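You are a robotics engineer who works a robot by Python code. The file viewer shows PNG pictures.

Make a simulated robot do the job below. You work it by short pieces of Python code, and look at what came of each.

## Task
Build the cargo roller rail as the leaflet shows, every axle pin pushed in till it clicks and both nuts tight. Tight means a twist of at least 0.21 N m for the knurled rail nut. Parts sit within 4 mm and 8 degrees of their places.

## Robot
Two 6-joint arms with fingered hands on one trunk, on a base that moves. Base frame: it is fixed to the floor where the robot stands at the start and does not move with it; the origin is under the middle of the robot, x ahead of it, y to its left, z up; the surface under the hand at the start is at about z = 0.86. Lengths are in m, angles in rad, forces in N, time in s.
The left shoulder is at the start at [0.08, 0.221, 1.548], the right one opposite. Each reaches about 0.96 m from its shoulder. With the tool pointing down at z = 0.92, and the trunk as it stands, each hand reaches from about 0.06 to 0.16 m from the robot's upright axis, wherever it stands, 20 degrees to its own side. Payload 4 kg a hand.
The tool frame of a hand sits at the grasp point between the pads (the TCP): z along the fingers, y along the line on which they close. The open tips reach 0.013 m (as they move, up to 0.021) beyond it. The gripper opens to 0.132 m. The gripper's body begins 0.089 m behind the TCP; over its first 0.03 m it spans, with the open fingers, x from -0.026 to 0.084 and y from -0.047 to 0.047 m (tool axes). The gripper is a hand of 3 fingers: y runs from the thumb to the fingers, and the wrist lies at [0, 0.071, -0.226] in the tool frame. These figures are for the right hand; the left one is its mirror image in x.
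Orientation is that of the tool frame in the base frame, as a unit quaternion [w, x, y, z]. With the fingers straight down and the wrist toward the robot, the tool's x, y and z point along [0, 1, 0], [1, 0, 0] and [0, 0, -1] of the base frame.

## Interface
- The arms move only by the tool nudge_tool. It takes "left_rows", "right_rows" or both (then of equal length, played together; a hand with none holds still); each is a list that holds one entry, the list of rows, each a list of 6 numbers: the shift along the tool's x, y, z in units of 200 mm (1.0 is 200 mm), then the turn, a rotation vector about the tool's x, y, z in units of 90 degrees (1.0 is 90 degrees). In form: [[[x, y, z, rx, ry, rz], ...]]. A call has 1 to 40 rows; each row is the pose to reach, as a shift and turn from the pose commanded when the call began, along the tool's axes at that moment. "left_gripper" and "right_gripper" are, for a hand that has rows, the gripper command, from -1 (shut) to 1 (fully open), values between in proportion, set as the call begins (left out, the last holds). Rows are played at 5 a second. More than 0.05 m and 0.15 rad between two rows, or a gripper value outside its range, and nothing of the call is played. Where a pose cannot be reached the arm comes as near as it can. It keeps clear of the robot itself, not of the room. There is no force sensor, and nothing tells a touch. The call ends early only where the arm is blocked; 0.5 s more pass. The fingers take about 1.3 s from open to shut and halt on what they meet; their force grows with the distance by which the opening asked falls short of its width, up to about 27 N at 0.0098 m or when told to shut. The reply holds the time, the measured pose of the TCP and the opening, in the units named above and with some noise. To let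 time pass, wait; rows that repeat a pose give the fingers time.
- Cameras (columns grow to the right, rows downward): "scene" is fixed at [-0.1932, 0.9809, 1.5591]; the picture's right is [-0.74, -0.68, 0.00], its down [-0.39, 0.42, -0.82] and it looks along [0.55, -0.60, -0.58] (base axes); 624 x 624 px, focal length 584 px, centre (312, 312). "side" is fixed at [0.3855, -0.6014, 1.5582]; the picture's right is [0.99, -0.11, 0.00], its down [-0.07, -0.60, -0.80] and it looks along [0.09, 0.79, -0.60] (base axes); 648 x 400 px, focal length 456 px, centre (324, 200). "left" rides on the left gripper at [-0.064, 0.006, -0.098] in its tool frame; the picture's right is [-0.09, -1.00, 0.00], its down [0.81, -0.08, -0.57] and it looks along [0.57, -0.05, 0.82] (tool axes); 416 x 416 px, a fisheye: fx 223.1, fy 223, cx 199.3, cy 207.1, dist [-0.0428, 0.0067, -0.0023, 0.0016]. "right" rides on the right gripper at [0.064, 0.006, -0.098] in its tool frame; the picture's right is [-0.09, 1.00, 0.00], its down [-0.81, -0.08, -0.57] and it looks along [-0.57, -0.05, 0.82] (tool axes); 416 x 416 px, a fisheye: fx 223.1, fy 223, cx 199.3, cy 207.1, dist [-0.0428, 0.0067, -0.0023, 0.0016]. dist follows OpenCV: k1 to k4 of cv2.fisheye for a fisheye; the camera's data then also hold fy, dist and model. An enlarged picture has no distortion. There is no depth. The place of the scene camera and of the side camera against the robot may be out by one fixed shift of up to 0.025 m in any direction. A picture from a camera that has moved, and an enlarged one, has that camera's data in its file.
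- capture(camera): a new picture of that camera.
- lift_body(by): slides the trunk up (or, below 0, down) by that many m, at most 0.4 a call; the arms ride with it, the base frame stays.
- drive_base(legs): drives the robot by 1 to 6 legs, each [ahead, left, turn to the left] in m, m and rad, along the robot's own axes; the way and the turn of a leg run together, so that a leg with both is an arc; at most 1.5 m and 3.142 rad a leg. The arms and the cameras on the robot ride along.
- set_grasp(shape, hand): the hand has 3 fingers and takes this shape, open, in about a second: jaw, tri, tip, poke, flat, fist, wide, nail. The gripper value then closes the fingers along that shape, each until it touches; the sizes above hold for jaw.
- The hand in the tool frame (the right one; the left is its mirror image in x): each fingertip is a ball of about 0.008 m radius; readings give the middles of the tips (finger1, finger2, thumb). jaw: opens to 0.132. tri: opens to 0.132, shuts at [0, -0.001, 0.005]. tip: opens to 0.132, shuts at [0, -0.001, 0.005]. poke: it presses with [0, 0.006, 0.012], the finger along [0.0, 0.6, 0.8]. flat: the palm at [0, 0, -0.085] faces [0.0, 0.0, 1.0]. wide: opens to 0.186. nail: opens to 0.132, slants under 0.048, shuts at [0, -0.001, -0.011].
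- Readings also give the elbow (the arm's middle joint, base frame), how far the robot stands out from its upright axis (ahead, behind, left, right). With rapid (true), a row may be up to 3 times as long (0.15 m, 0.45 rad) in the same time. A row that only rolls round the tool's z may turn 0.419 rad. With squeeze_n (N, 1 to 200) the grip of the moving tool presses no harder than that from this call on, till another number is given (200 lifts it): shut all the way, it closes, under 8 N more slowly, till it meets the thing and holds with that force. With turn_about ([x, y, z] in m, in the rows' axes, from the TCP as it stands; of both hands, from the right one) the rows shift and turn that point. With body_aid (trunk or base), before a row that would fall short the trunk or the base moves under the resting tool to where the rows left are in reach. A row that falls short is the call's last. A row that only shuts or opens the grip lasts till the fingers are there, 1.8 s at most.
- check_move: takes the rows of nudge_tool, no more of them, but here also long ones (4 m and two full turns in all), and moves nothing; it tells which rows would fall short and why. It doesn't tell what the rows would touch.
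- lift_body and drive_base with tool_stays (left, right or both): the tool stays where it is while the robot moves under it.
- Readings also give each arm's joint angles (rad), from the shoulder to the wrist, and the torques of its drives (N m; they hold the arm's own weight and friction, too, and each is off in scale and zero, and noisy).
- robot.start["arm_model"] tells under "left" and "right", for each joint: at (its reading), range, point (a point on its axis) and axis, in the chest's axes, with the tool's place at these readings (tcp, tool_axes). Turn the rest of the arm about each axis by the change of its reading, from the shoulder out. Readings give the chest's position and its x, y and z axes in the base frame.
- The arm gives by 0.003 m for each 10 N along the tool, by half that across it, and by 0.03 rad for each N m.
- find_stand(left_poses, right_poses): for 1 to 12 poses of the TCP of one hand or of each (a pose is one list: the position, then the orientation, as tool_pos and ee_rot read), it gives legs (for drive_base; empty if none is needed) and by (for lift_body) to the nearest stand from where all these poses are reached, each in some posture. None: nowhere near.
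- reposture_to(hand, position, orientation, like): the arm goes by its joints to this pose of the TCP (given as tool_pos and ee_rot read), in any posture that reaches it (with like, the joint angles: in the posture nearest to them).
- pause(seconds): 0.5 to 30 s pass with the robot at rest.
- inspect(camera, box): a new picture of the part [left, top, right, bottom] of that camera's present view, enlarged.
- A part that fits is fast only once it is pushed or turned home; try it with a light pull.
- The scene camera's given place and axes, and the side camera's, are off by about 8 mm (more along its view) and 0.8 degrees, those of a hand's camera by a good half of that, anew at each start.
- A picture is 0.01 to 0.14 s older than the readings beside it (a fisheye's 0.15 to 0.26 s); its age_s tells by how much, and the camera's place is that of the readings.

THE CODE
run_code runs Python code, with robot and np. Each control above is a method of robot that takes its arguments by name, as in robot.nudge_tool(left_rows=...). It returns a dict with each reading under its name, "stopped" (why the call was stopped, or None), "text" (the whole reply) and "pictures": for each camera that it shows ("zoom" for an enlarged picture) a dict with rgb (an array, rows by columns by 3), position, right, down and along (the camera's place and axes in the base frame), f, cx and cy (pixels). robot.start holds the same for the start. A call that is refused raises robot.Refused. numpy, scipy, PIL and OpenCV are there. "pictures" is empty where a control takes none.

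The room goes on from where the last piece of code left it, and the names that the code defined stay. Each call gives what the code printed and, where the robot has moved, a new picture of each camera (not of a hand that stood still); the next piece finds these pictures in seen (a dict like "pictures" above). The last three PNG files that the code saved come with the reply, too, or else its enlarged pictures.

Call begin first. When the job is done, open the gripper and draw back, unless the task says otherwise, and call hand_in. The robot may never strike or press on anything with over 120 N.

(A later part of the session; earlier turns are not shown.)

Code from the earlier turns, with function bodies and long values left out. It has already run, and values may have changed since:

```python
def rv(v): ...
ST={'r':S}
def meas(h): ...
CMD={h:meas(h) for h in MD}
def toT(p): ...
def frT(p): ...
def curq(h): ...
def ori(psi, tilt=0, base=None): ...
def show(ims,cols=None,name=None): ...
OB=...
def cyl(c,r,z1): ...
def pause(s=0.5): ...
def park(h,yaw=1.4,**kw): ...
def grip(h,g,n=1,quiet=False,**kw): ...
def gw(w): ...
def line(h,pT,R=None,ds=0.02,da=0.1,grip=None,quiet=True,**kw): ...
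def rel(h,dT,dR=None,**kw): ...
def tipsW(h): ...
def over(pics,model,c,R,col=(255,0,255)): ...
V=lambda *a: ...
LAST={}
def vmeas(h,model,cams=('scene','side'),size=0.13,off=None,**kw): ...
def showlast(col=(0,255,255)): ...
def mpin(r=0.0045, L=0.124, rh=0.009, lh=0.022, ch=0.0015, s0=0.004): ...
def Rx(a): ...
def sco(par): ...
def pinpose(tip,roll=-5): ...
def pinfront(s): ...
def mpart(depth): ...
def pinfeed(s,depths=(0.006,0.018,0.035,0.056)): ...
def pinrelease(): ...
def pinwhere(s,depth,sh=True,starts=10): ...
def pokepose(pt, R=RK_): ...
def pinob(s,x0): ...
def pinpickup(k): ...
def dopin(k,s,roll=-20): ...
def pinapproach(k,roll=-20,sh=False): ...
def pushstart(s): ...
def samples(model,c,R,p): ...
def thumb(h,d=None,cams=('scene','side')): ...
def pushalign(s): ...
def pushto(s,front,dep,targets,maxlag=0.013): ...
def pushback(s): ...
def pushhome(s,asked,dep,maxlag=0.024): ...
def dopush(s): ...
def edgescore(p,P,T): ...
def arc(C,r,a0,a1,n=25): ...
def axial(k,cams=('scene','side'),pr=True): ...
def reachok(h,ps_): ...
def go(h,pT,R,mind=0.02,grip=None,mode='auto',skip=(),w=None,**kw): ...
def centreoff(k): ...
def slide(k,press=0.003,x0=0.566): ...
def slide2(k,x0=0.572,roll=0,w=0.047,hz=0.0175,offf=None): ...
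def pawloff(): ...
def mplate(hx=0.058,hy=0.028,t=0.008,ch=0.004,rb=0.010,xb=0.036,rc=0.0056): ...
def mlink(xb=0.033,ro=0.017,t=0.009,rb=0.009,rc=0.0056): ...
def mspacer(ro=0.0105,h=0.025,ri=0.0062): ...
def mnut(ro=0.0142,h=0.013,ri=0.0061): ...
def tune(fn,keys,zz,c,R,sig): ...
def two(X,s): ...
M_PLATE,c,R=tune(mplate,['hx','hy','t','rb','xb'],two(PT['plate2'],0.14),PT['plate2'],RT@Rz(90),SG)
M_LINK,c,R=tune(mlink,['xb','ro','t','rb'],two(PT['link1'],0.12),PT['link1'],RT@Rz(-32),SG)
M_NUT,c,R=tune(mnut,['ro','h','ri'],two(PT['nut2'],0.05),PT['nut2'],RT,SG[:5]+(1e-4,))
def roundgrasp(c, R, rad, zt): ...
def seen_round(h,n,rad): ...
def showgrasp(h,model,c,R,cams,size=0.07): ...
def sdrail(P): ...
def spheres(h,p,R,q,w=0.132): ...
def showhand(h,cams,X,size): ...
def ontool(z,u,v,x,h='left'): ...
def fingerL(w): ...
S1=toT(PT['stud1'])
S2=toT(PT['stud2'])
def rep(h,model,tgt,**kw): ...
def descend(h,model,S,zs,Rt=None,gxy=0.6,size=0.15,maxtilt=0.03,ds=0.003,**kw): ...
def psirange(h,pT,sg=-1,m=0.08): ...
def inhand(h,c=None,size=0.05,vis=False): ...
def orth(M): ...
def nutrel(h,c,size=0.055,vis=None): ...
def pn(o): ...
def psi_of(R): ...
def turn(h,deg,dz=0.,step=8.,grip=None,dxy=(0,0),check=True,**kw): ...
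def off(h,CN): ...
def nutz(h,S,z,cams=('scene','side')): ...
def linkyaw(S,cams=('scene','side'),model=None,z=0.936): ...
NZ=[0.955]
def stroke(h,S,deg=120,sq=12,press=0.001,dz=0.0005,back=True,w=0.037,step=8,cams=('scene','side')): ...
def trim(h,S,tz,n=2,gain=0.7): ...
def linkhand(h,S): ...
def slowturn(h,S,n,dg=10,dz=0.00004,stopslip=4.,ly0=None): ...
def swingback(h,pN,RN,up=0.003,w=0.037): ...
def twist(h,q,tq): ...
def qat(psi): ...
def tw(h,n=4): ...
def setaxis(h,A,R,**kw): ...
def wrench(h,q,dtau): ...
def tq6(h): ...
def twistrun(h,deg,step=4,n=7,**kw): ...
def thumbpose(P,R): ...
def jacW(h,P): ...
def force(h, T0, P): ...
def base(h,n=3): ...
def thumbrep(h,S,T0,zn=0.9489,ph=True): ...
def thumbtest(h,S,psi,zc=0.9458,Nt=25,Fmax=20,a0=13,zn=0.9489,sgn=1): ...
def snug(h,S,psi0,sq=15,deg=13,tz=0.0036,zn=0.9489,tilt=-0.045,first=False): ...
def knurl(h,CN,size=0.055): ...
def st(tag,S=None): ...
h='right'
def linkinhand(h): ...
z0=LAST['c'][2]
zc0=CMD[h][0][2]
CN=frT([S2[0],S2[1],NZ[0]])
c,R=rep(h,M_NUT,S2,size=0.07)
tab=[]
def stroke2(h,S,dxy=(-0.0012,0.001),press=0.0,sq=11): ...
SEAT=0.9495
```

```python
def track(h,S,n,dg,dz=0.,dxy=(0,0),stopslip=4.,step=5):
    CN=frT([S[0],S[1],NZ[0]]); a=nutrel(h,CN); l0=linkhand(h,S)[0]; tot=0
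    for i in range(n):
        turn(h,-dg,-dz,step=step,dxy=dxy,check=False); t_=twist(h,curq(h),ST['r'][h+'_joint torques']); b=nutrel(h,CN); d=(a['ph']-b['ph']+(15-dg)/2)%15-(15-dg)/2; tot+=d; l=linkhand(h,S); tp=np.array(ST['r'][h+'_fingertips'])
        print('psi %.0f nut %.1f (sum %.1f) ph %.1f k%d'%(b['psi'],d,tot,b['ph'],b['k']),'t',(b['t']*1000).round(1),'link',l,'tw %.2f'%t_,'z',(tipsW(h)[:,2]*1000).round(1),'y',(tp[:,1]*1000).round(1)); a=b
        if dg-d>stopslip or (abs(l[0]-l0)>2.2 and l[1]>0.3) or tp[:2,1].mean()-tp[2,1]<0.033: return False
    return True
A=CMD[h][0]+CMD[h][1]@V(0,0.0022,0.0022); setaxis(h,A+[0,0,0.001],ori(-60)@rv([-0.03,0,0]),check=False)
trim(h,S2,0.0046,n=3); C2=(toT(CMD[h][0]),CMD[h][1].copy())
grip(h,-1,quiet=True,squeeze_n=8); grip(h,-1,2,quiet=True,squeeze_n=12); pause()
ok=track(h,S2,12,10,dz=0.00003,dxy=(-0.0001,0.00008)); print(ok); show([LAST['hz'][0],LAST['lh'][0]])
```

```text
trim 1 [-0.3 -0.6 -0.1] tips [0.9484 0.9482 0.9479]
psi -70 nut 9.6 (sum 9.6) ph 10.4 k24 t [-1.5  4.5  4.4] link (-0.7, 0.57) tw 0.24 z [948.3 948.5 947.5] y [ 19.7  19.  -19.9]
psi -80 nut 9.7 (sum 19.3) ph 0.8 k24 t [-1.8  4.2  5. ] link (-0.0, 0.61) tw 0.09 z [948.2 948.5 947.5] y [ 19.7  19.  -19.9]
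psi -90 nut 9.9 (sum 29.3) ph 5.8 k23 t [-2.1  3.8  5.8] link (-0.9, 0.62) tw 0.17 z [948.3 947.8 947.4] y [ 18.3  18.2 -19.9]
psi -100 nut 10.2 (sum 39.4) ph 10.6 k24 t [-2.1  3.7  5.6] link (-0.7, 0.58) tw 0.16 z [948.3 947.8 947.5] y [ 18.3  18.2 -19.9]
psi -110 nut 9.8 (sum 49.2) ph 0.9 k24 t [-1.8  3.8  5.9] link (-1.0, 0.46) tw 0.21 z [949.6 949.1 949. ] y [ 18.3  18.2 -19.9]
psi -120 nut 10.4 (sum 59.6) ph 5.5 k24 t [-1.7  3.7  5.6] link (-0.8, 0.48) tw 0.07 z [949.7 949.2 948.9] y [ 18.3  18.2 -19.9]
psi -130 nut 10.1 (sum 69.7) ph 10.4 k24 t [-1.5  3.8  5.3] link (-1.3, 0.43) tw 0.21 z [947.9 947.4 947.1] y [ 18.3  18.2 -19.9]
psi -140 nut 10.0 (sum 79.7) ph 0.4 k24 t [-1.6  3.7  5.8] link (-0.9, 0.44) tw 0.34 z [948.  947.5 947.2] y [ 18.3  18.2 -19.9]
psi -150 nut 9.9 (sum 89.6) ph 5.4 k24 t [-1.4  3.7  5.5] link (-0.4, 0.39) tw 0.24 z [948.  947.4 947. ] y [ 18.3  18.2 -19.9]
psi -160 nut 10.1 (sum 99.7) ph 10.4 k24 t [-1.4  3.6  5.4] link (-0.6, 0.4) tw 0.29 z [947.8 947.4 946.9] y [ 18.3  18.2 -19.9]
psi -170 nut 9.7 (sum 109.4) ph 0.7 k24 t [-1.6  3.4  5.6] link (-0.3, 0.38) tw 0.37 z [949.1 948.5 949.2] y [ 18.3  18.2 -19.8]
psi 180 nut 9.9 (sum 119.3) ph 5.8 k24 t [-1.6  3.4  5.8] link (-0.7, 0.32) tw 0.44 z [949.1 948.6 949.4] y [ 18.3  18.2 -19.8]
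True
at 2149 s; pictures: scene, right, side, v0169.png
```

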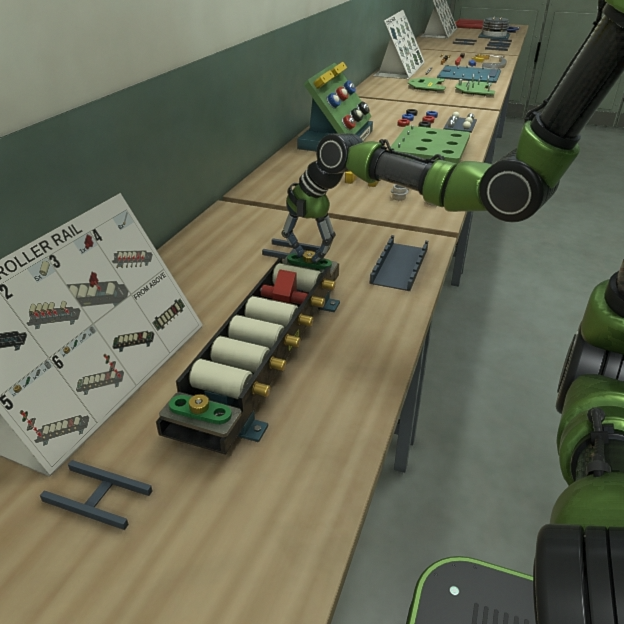

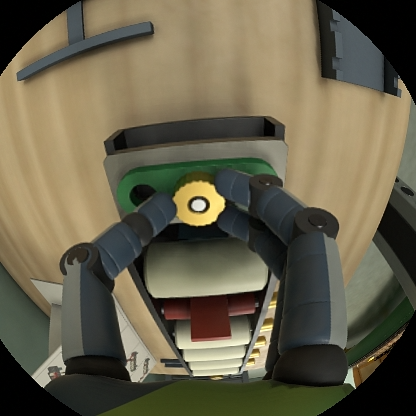

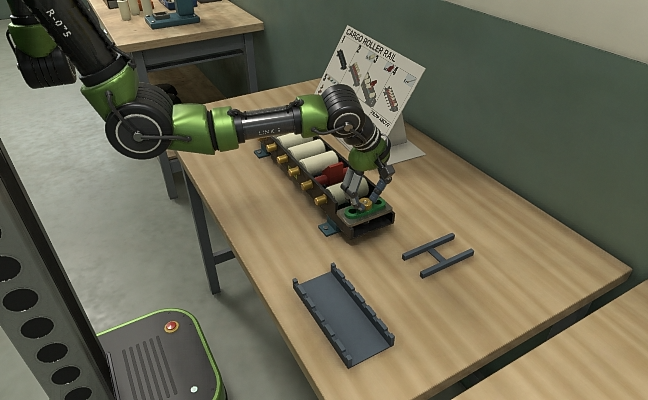

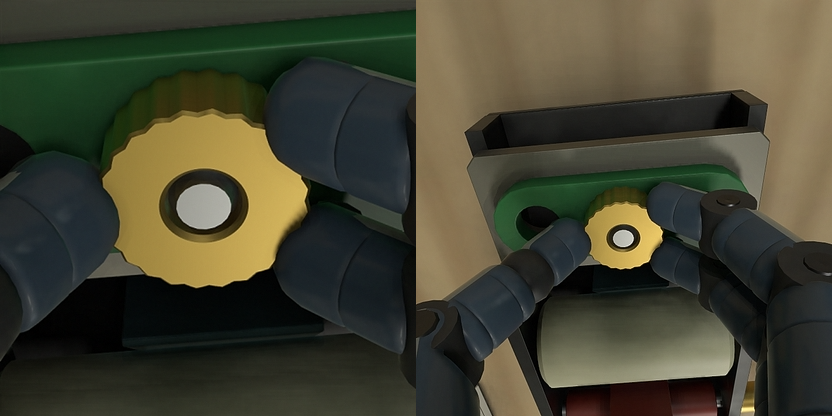

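```python
c,R,sc=nutz(h,S2,0.9495); NZ[0]=c[2]; print(c[2],sc)
def regrip(h,S,psi,tz=0.0045,sqs=(8,12,14),tilt=-0.04):
    grip(h,gw(0.037),2,quiet=True); rel(h,[0,0,0.003],check=False); turn(h,(psi-psi_of(CMD[h][1])+90)%360-90,step=8.4)
    A=CMD[h][0]+CMD[h][1]@V(0,0.0022,0.0022); setaxis(h,A,ori(psi)@rv([tilt,0,0]),check=False)
    trim(h,S,tz+0.0015,n=2); trim(h,S,tz,n=3,gain=0.6); st('open',S)
    for sq in sqs: grip(h,-1,1 if sq==8 else 2,quiet=True,squeeze_n=sq); pause()
    st('shut',S)
regrip(h,S2,-72)
ok=track(h,S2,8,5,stopslip=9); print(ok); show([LAST['hz'][0],LAST['lh'][0]])
```

```text
0.949528844074824 [0.36 0.4 ]
  trim 2 [-0.2 -0.2 -0.1] tips [0.9488 0.9502 0.9477]
  trim 1 [-0.3  0.1 -0.7] tips [0.9473 0.9487 0.9462]
open ph 5.3 (5.9, 139, 1.6) (5.3, 68, 9.3) psi -71.9 t [-1.5  3.9  5.2] link -0.2 y [ 26.1  25.7 -28.3] z [947.3 948.7 946.2] tw 0.14
shut ph 5.5 (7.5, 93, 1.2) (5.3, 58, 8.4) psi -71.9 t [-1.4  4.2  4.3] link -0.1 y [ 18.7  19.  -18.2] z [948.7 948.2 946.9] tw 0.11
psi -77 nut 1.5 (sum 1.5) ph 4.0 k24 t [-1.4  4.2  3.9] link (-1.2, 0.6) tw 0.30 z [948.5 948.1 946.8] y [ 18.7  19.  -18.2]
psi -82 nut 4.6 (sum 6.1) ph 14.4 k23 t [-2.   4.1  4.6] link (-1.8, 0.63) tw 0.23 z [947.2 946.9 945.5] y [ 18.7  19.  -18.2]
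psi -87 nut 4.2 (sum 10.2) ph 10.2 k23 t [-2.5  3.9  5.3] link (-2.2, 0.61) tw 0.23 z [947.2 946.8 945.6] y [ 18.7  19.  -18.2]
psi -92 nut 4.5 (sum 14.8) ph 5.7 k24 t [-1.9  4.1  5.1] link (-2.3, 0.62) tw 0.23 z [947.4 947.1 945.7] y [ 18.7  19.  -18.2]
psi -97 nut 5.3 (sum 20.1) ph 0.4 k24 t [-2.   4.3  5.6] link (-2.3, 0.62) tw 0.22 z [947.3 947.  945.8] y [ 18.7  19.  -18.2]
psi -102 nut 4.1 (sum 24.1) ph 11.3 k24 t [-1.1  4.2  4.4] link (-2.2, 0.57) tw 0.21 z [947.4 947.1 945.9] y [ 18.7  19.  -18.2]
psi -107 nut 4.5 (sum 28.6) ph 6.8 k24 t [-1.5  4.3  4.7] link (-2.0, 0.45) tw 0.19 z [949.4 948.9 947.6] y [ 18.7  19.  -18.2]
psi -112 nut 4.6 (sum 33.2) ph 2.3 k24 t [-2.1  4.1  5.5] link (-2.1, 0.49) tw 0.22 z [949.  948.6 947.3] y [ 18.7  19.  -18.2]
True
at 2169 s; pictures: scene, right, side, v0170.png
```

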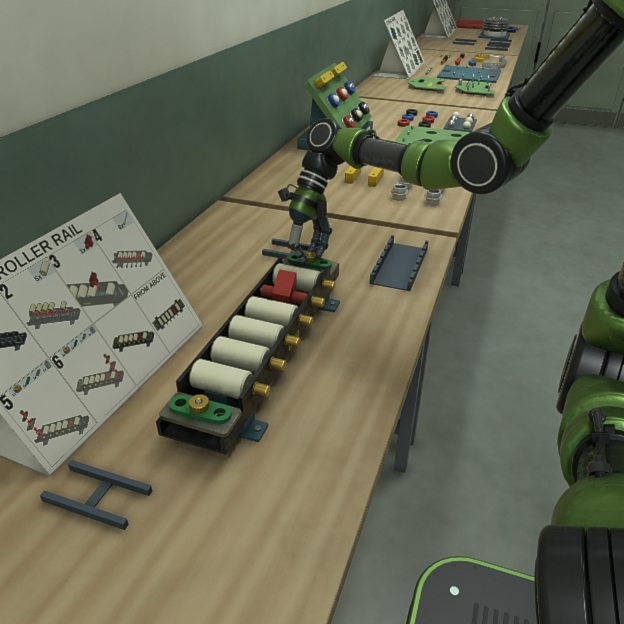

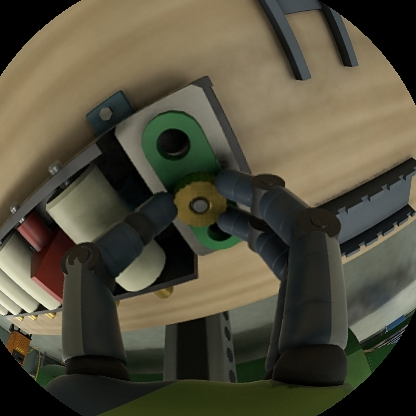

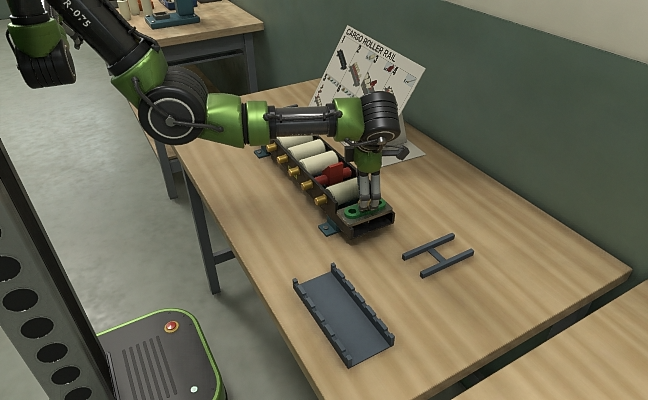

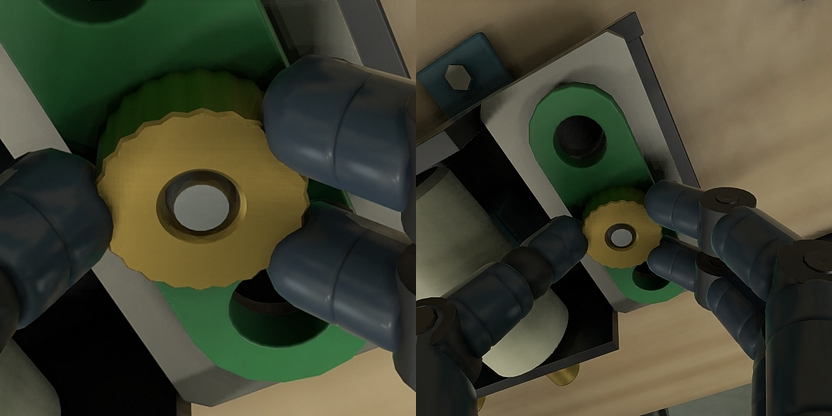

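```python
NZ[0]=0.9494
regrip(h,S2,-74,tz=0.0040)
ok=track(h,S2,8,5,stopslip=9); print(ok); show([LAST['hz'][0],LAST['lh'][0]])
```

```text
trim 2 [0.2 0.2 0.2] tips [0.9489 0.9484 0.9479]
  trim 1 [ 0.4 -0.5 -0.6] tips [0.949  0.9485 0.948 ]
open ph 2.9 (3.9, 139, 1.2) (2.8, 70, 8.7) psi -74.3 t [-1.   4.6  4.6] link -1.4 y [ 26.5  26.  -27.8] z [949.  948.5 948. ] tw 0.14
shut ph 2.9 (5.9, 96, 0.9) (2.8, 58, 7.6) psi -74.3 t [-1.1  5.   4.6] link -1.4 y [ 20.3  18.4 -19. ] z [948.7 947.9 948.1] tw 0.12
psi -79 nut 0.3 (sum 0.3) ph 2.7 k24 t [-1.1  5.   4.8] link (-1.6, 0.61) tw 0.22 z [948.6 947.9 948.5] y [ 20.3  18.4 -18.5]
psi -84 nut 2.1 (sum 2.4) ph 0.5 k24 t [-1.2  5.   4.9] link (-2.2, 0.63) tw 0.25 z [948.4 948.2 948.8] y [ 19.3  18.4 -18.5]
psi -89 nut 3.4 (sum 5.8) ph 12.1 k24 t [-2.2  4.9  5.8] link (-2.3, 0.62) tw 0.22 z [949.1 949.  949.6] y [ 19.3  18.4 -18.5]
psi -94 nut 3.2 (sum 9.0) ph 8.9 k23 t [-2.2  4.9  5.7] link (-2.0, 0.6) tw 0.39 z [949.3 949.  949.7] y [ 19.3  18.4 -18.5]
psi -99 nut 3.7 (sum 12.7) ph 5.2 k24 t [-1.7  4.9  5. ] link (-2.2, 0.62) tw 0.40 z [949.1 948.8 949.5] y [ 19.3  18.4 -18.5]
psi -103 nut 4.1 (sum 16.8) ph 1.1 k24 t [-1.8  4.9  5.1] link (-1.8, 0.56) tw 0.33 z [947.9 947.7 948.3] y [ 19.3  18.4 -18.5]
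psi -109 nut 4.2 (sum 21.1) ph 11.9 k24 t [-1.7  4.9  5. ] link (-2.2, 0.46) tw 0.30 z [948.  947.7 948.2] y [ 19.3  18.4 -18.5]
psi -114 nut 3.1 (sum 24.2) ph 8.8 k24 t [-2.6  5.   5.8] link (-2.1, 0.49) tw 0.41 z [947.3 947.1 947.6] y [ 19.3  20.1 -18.5]
True
at 2187 s; pictures: scene, side, v0171.png
```

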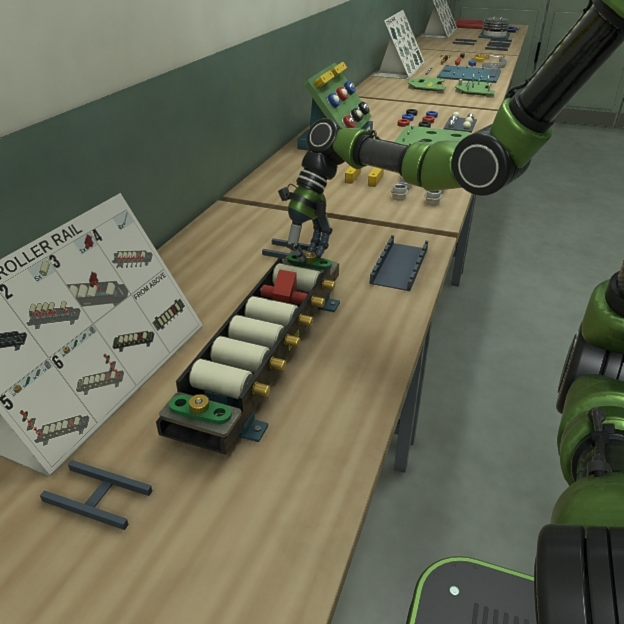

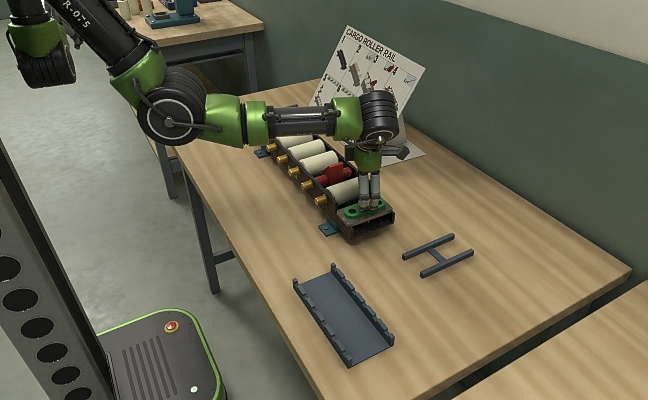

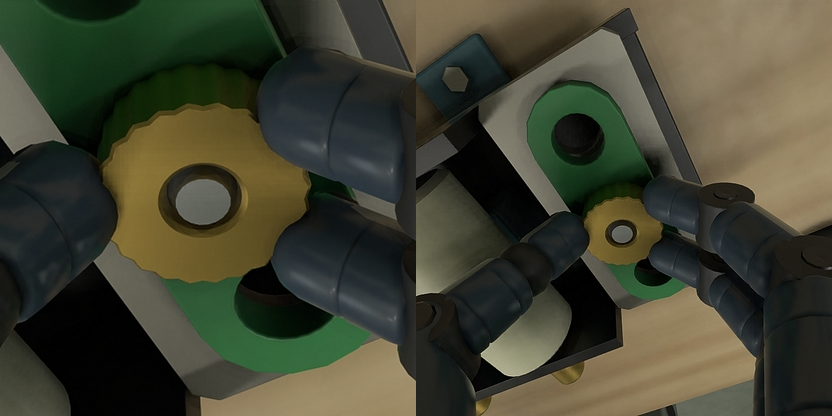

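```python
NZ[0]=0.9493
regrip(h,S2,-76,tz=0.0034)
ok=track(h,S2,7,5,stopslip=9); print(ok); show([LAST['hz'][0],LAST['lh'][0]])
```

```text
trim 2 [ 1.1  0.  -0.1] tips [0.9474 0.9485 0.9475]
  trim 2 [-0.1 -0.5 -0.3] tips [0.946  0.9471 0.9461]
open ph 9.5 (9.8, 139, 0.4) (9.5, 75, 8.3) psi -76.3 t [-1.4  4.5  3.7] link -1.4 y [ 27.3  26.  -27.1] z [946.  947.1 946.1] tw 0.08
shut ph 9.7 (14.7, 93, 0.7) (9.4, 59, 8.7) psi -76.4 t [-1.6  4.3  3.7] link -1.3 y [ 19.3  18.8 -18.8] z [946.4 946.5 945.8] tw 0.05
psi -81 nut 0.5 (sum 0.5) ph 9.1 k24 t [-1.5  4.2  3.5] link (-1.6, 0.62) tw 0.26 z [946.  946.3 945.7] y [ 17.8  18.8 -18.8]
psi -86 nut 0.4 (sum 0.9) ph 8.8 k23 t [-2.1  4.1  4.2] link (-2.4, 0.63) tw 0.41 z [946.  947.5 945.7] y [ 17.8  19.  -18.8]
psi -91 nut 3.2 (sum 4.1) ph 5.5 k23 t [-2.7  4.1  4.4] link (-2.4, 0.6) tw 0.48 z [946.5 948.  946.3] y [ 17.8  19.  -18.8]
psi -96 nut 3.2 (sum 7.3) ph 2.3 k23 t [-3.3  4.2  5. ] link (-1.8, 0.6) tw 0.48 z [946.7 947.  946.4] y [ 17.8  19.1 -18.8]
psi -101 nut 1.4 (sum 8.7) ph 0.9 k24 t [-3.2  4.5  3.9] link (-2.1, 0.61) tw 0.43 z [947.7 947.7 947. ] y [ 17.3  20.4 -18.8]
psi -106 nut 0.4 (sum 9.2) ph 0.5 k24 t [-4.5  4.   3.7] link (-2.3, 0.49) tw 0.28 z [946.7 946.9 946.1] y [ 15.8  20.4 -18.8]
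psi -111 nut -0.0 (sum 9.1) ph 0.5 k24 t [-5.4  3.9  4.5] link (-2.6, 0.47) tw 0.35 z [947.7 947.2 946.4] y [ 15.6  20.4 -18.8]
True
at 2206 s; pictures: scene, right, side, v0172.png
```

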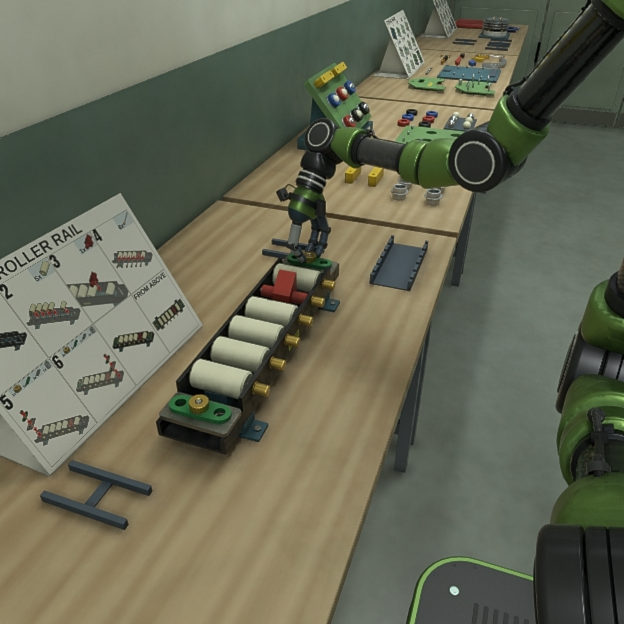

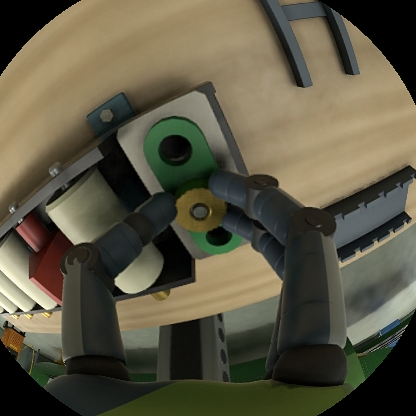

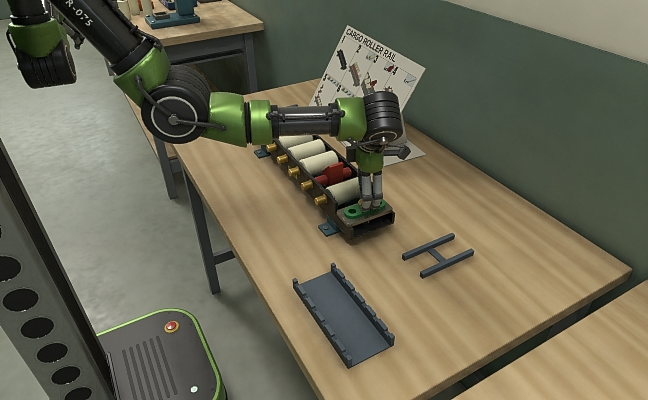

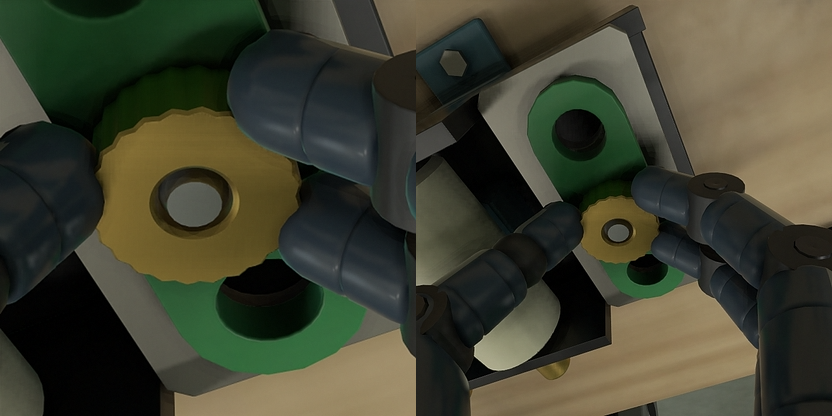

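```python
grip(h,gw(0.040),2,quiet=True); pause(); st('open',S2); rel(h,[0,0,0.05],ds=0.008); line(h,[S2[0]-0.03,S2[1]-0.02,1.07],ori(-160),da=0.12); pause()
print('link',linkyaw(S2),toT(LAST['lk'][1])); a=over(LAST['lk'][0],M_LINK,*LAST['lk'][1:])
M_PLATE_E=M_PLATE[:8]
print('plate',linkyaw(S2,model=M_PLATE_E,z=0.9273),toT(LAST['lk'][1])); b=over(LAST['lk'][0],M_PLATE_E,*LAST['lk'][1:]); c,R,sc=nutz(h,S2,0.9493); print(toT(c),c[2],sc)
OB['nut2']=cyl(S2[:2],0.0142,0.9495)
show(a+b,2)
```

```text
open ph 1.7 (1.2, 134, 3.1) (2.2, 62, 5.8) psi -110.9 t [-3.8  3.8  5. ] link -1.5 y [ 27.6  27.7 -28.3] z [947.4 947.9 945.4] tw 0.06
link (-1.5, array([0.5 , 0.52])) [ 0.5716 -0.0614  0.9363]
plate (-1.0, array([0.39, 0.76])) [ 0.5706 -0.062   0.9287]
[ 0.5713 -0.0609  0.9494] 0.9494498045874276 [0.41 0.49]
at 2212 s; pictures: scene, right, side, v0173.png
```

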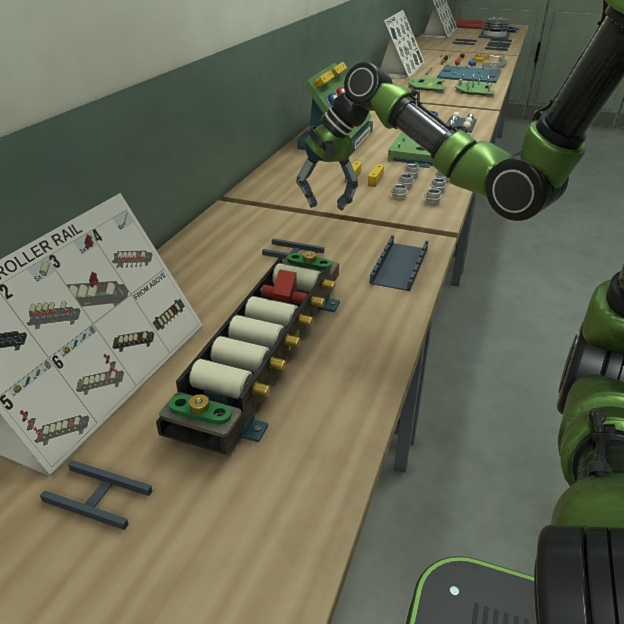

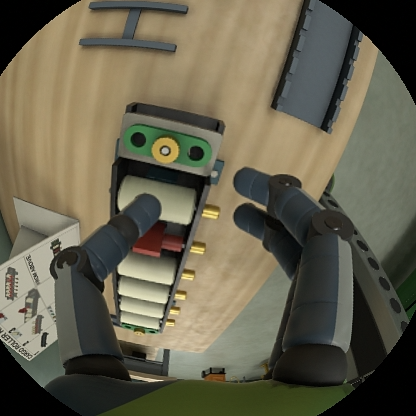

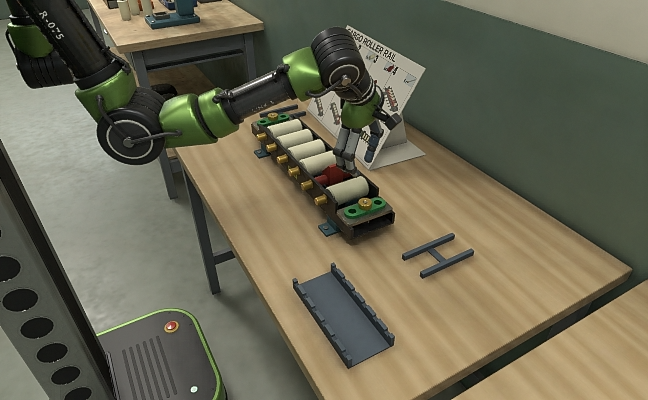

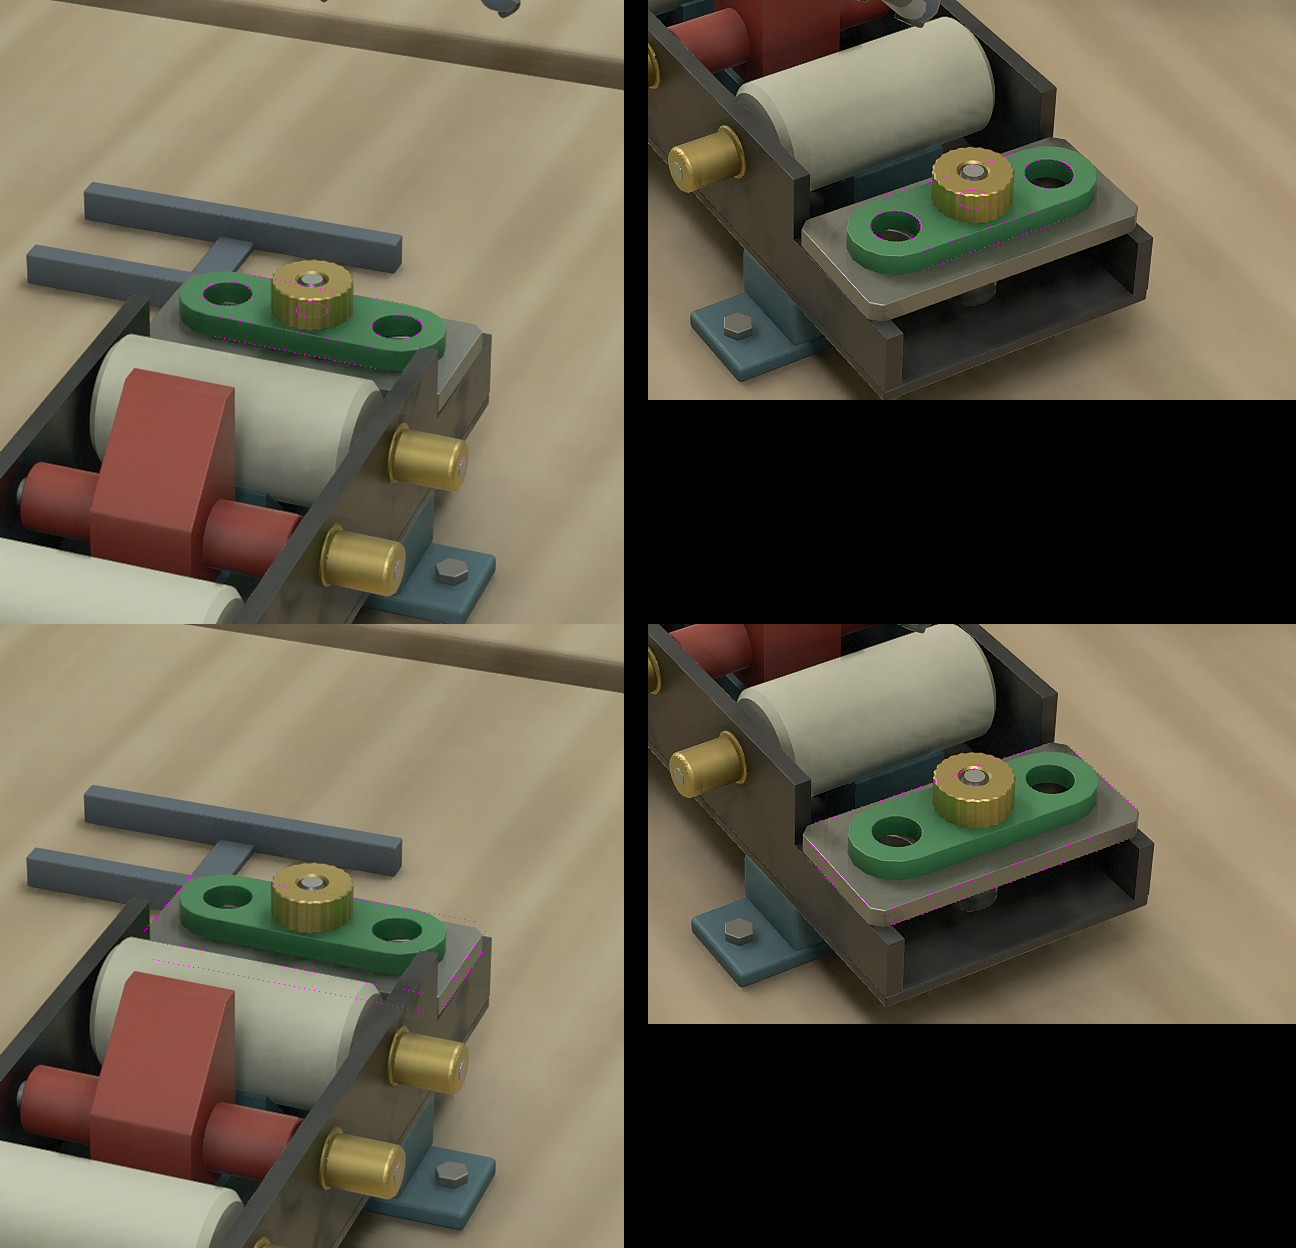

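```python
def snug2(h,S,zn,psi=-80,tz=0.004,sqs=(8,12,14,16),n=5,dg=4):
    NZ[0]=zn; A=frT([S[0],S[1],zn]); Rtl=ori(psi)@rv([-0.04,0,0]); grip(h,gw(0.037),2,quiet=True)
    if meas(h)[0][2]>zn+0.02: setaxis(h,A+[0,0,0.04],Rtl,da=0.12); setaxis(h,A+[0,0,0.007],Rtl,ds=0.008)
    else: rel(h,[0,0,0.003],check=False); turn(h,psi-psi_of(CMD[h][1]),step=8)
    trim(h,S,tz+0.0015,n=2); trim(h,S,tz,n=3,gain=0.6); a=st('open',S); l0=linkhand(h,S)[0]
    for sq in sqs:
        grip(h,-1,1 if sq==8 else 2,quiet=True,squeeze_n=sq); pause()
        if sq>=14: st('sq%d'%sq,S)
    for i in range(n):
        turn(h,-dg,step=4,check=False); st('turn',S); tp=np.array(ST['r'][h+'_fingertips']); l=linkhand(h,S)[0]
        if tp[:2,1].min()<0.0125 or l<-4.5: break
    z=LAST['hz'][0]; grip(h,gw(0.038),2,quiet=True); pause(); st('open',S); return z
show([snug2(h,S2,0.9494)])
```

```text
trim 2 [ 0.2 -1.4 -0.2] tips [0.9485 0.9479 0.9481]
  trim 3 [-1.4  0.3 -0.3] tips [0.9473 0.9467 0.9469]
open ph 1.5 (14.7, 139, 0.3) (1.4, 85, 7.6) psi -80.3 t [-2.5  3.5  4.3] link -1.4 y [ 26.5  25.  -26.9] z [947.3 946.7 946.9] tw 0.05
sq14 ph 1.5 (8.0, 87, 0.3) (1.4, 60, 6.7) psi -80.4 t [-2.7  3.7  4.1] link -1.4 y [ 17.9  18.1 -18.4] z [947.1 946.9 946.2] tw 0.08
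sq16 ph 1.4 (7.6, 86, 0.5) (1.4, 61, 7.6) psi -80.4 t [-2.7  3.7  4.2] link -1.4 y [ 17.9  18.1 -18.4] z [947.1 946.9 946.2] tw 0.07
turn ph 1.1 (7.8, 86, 0.9) (0.8, 60, 6.4) psi -84.1 t [-3.4  3.5  5.2] link -2.1 y [ 17.3  18.1 -18.4] z [947.4 946.9 946.2] tw 0.31
turn ph 1.3 (8.6, 84, 0.7) (0.8, 59, 7.1) psi -87.7 t [-3.5  3.6  5.4] link -1.5 y [ 17.3  18.1 -18.4] z [947.6 947.2 946.6] tw 0.27
turn ph 0.6 (6.9, 85, 0.1) (0.3, 58, 7.3) psi -91.9 t [-3.6  3.6  5.7] link -2.3 y [ 17.3  18.1 -18.4] z [947.5 947.1 946.5] tw 0.51
turn ph 14.8 (7.8, 79, 0.4) (14.7, 51, 7.1) psi -95.6 t [-4.   3.8  5.4] link -2.1 y [ 17.3  18.9 -18.4] z [947.4 947.2 946.4] tw 0.39
turn ph 12.5 (13.5, 79, 0.1) (12.5, 44, 7.5) psi -99.6 t [-3.3  4.   4.7] link -2.1 y [ 17.3  18.9 -18.4] z [947.9 947.7 946.9] tw 0.55
open ph 13.7 (14.0, 132, 0.5) (14.0, 73, 6.3) psi -100.2 t [-2.3  3.6  5.3] link -1.5 y [ 26.8  27.1 -28.1] z [948.3 947.9 947.6] tw 0.06
at 2234 s; pictures: scene, right, side, v0174.png
```

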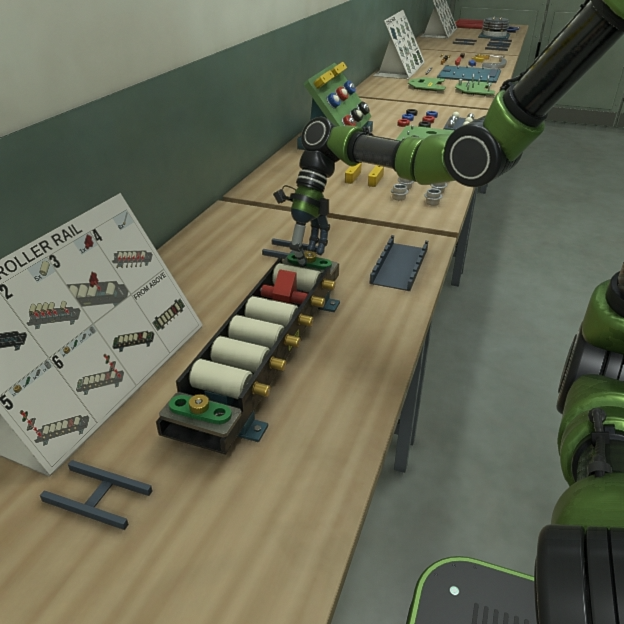

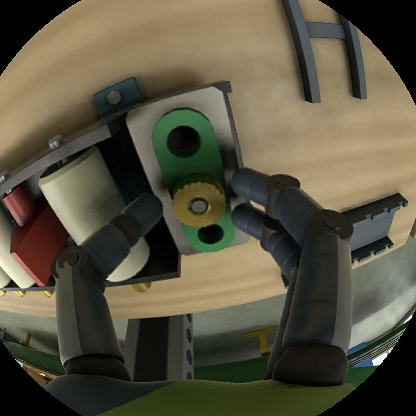

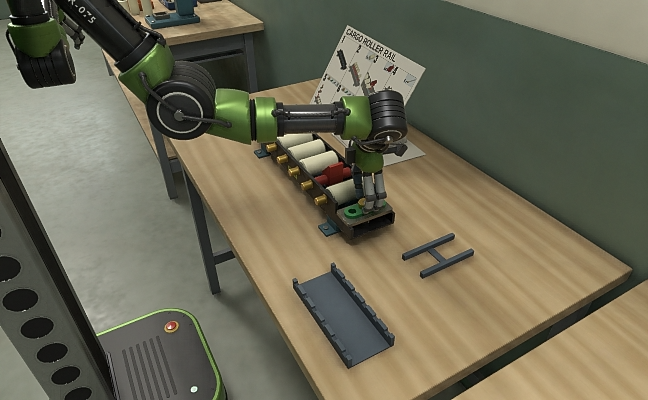

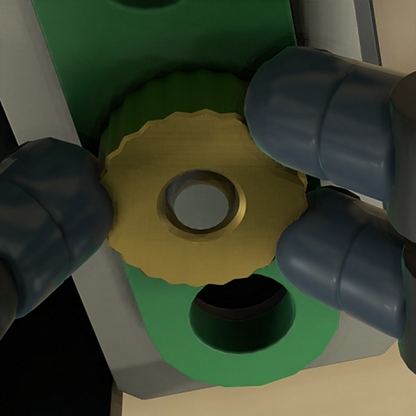

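```python
h='right'
r=rel('right',[0,0,0.05],ds=0.008)
print(st('right'))
import inspect as _i
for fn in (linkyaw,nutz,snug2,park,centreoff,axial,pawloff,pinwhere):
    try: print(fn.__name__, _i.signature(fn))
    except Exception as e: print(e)
```

```text
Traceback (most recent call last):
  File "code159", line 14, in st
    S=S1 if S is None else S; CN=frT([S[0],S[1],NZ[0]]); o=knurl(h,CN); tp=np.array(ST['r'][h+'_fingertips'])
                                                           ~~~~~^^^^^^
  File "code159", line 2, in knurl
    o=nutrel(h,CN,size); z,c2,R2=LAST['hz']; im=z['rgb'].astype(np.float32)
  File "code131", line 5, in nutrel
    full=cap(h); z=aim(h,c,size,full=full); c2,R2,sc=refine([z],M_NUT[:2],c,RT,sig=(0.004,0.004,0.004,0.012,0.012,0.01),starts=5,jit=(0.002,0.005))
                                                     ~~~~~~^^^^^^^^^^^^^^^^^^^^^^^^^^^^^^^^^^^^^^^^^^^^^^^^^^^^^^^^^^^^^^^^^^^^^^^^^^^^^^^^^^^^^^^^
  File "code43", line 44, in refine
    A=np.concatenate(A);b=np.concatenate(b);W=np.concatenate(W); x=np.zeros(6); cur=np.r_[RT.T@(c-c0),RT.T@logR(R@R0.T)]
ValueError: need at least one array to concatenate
at 2235 s; pictures: scene, right, side
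```

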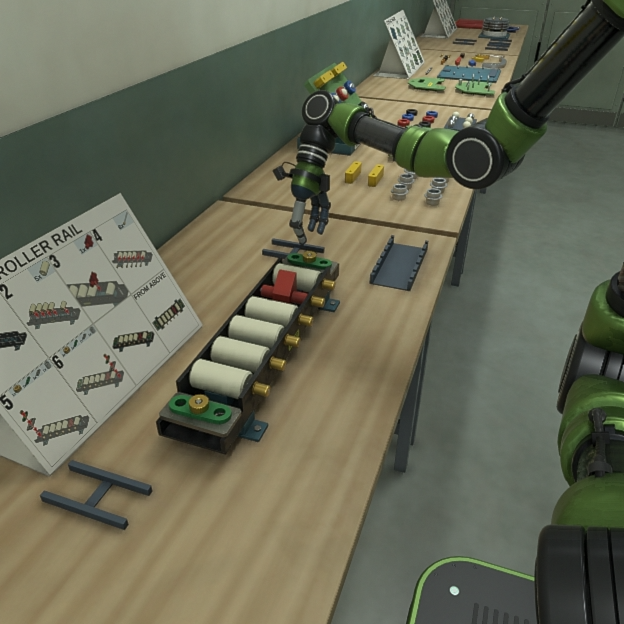

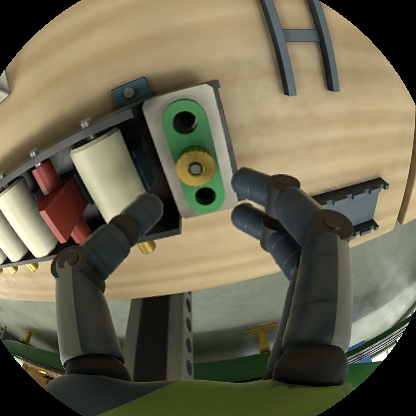

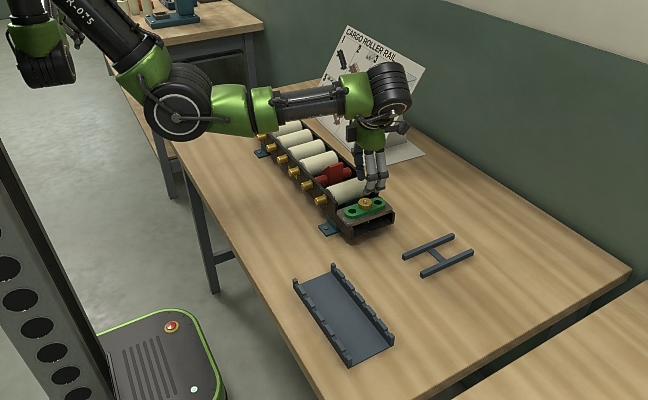

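```python
print(toT(np.array(ST['r']['right_tool_pos'])) if 'right_tool_pos' in ST['r'] else list(ST['r'].keys()))
```

```text
[ 0.5722 -0.0616  1.0033]
at 2235 s; pictures: none, as the robot has not moved
```

```python
h='right'
line(h,[S2[0]-0.03,S2[1]-0.02,1.07],ori(-160),da=0.12)
line(h,[S2[0]-0.05,S2[1]-0.04,1.13],ori(-170),da=0.12)
r=park('right')
print(toT(np.array(ST['r']['right_tool_pos'])))
for S in (S1,S2):
    print('link',linkyaw(S))
    print('plate',linkyaw(S,model=M_PLATE_E,z=0.927))
```

```text
right at [ 0.1362 -0.3441  1.0983] err mm [-1.   3.1 -2.2] rot [ 0.005 -0.002  0.003] w 0.038
[ 0.1362 -0.3441  1.0983]
link (1.3, array([0.53, 0.48]))
plate (-1.0, array([0.87, 0.24]))
link (-1.5, array([0.48, 0.52]))
plate (-1.1, array([0.36, 0.75]))
at 2242 s; pictures: scene, right, side, 6117_zoom.png, 6119_zoom.png, 6121_zoom.png
```

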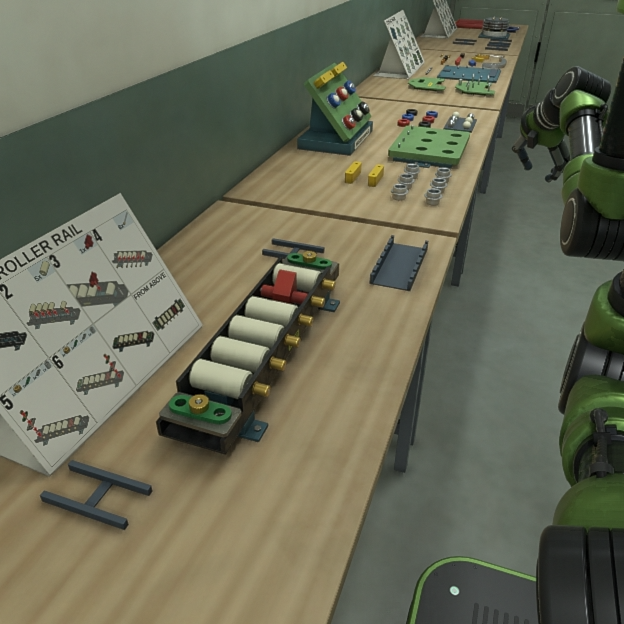

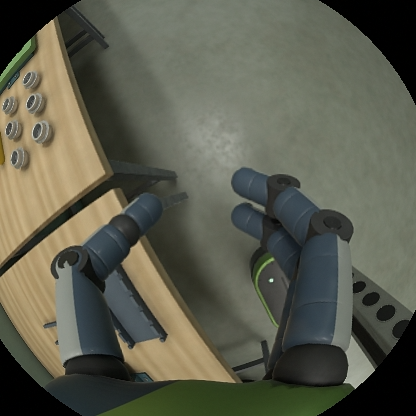

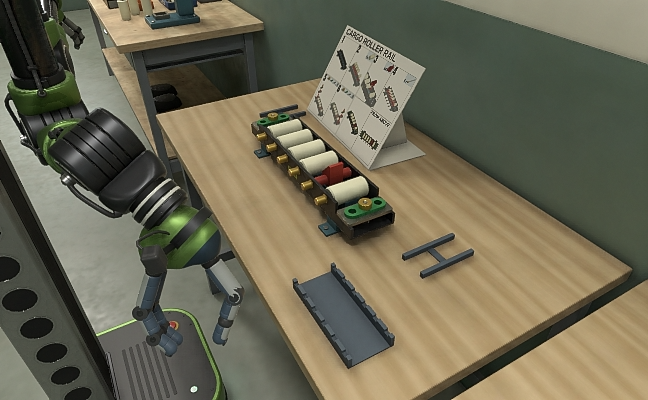

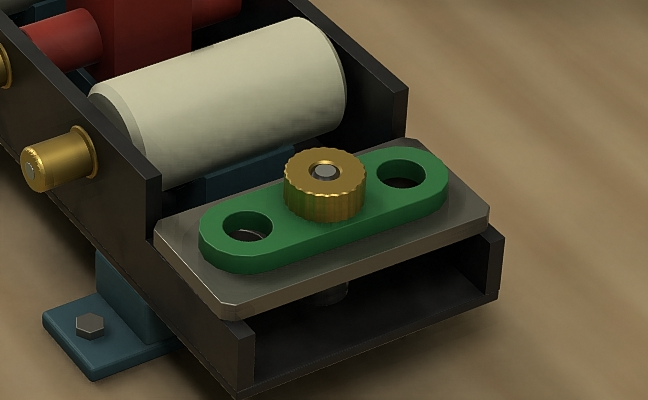

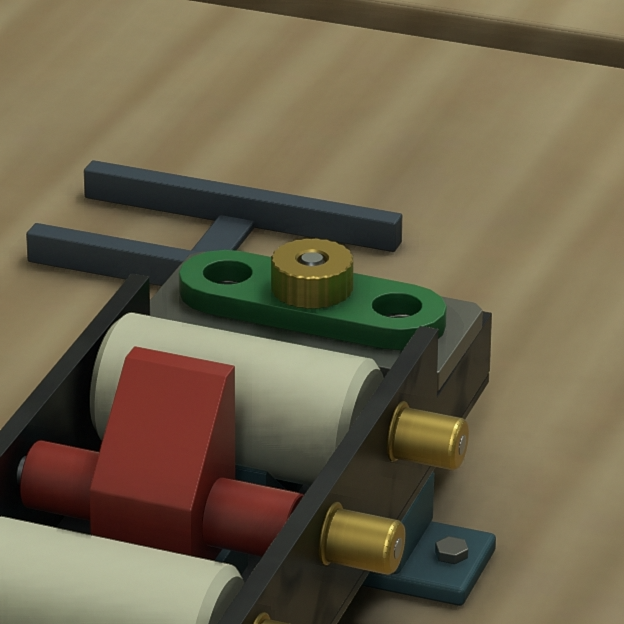

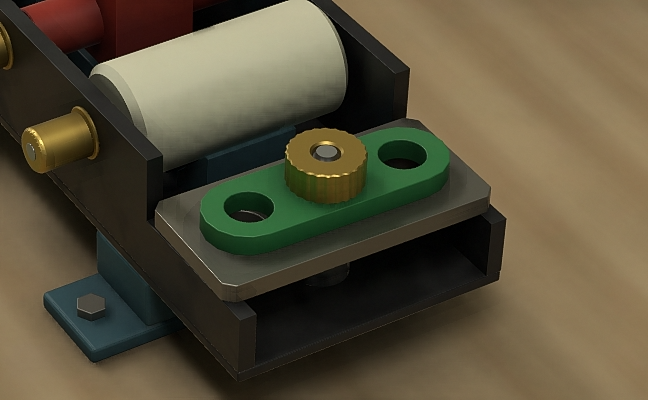

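```python
from PIL import Image
a=robot.inspect(camera='scene',box=[0,190,210,400])['pictures']['zoom']['rgb']
b=robot.inspect(camera='scene',box=[0,300,170,470])['pictures']['zoom']['rgb']
c=robot.inspect(camera='scene',box=[140,240,360,460])['pictures']['zoom']['rgb']
Image.fromarray(a).save('fa.png');Image.fromarray(b).save('fb.png');Image.fromarray(c).save('fc.png')
```

```text
at 2242 s; pictures: fa.png, fb.png, fc.png
```

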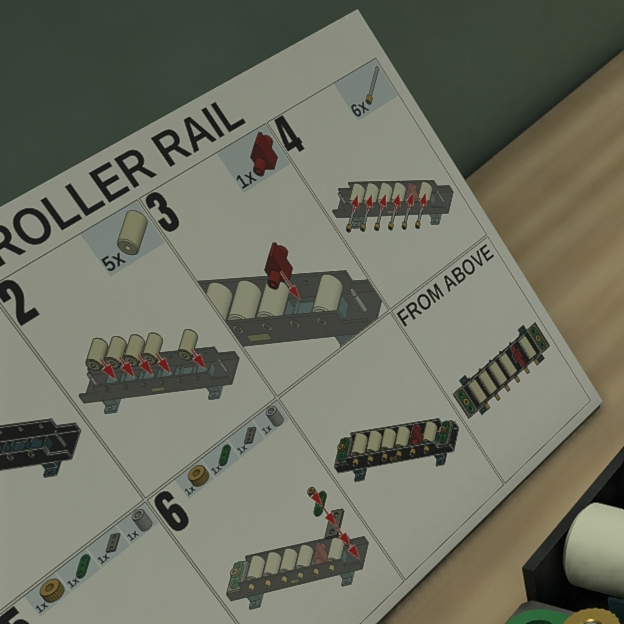

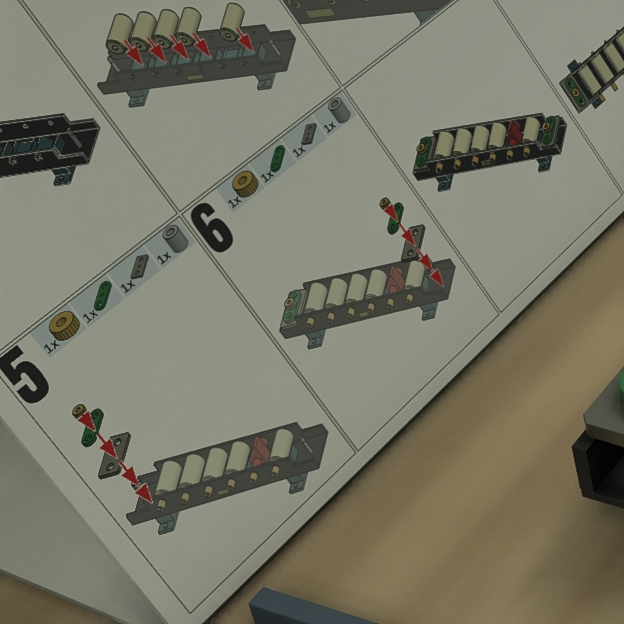

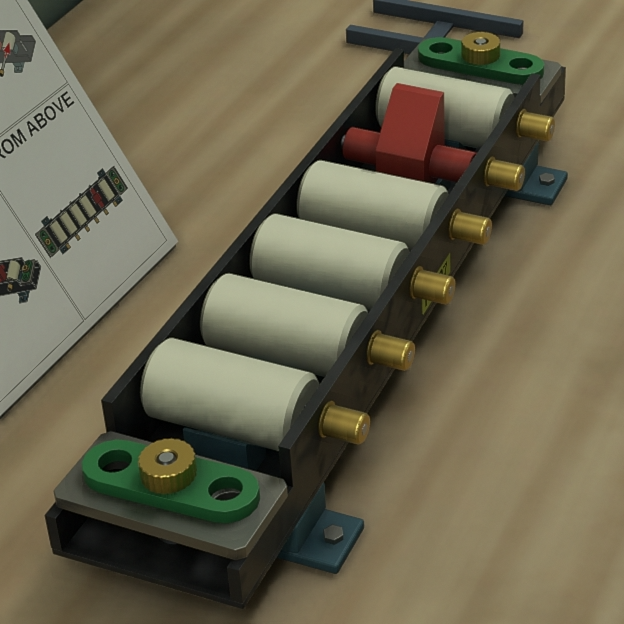

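```python
a=robot.inspect(camera='scene',box=[60,255,130,325])['pictures']['zoom']['rgb']
b=robot.inspect(camera='scene',box=[105,310,165,370])['pictures']['zoom']['rgb']
c=robot.inspect(camera='side',box=[315,20,435,170])['pictures']['zoom']['rgb']
Image.fromarray(a).save('fa.png');Image.fromarray(b).save('fb.png');Image.fromarray(c).save('fc.png')
```

```text
at 2242 s; pictures: fa.png, fb.png, fc.png
```

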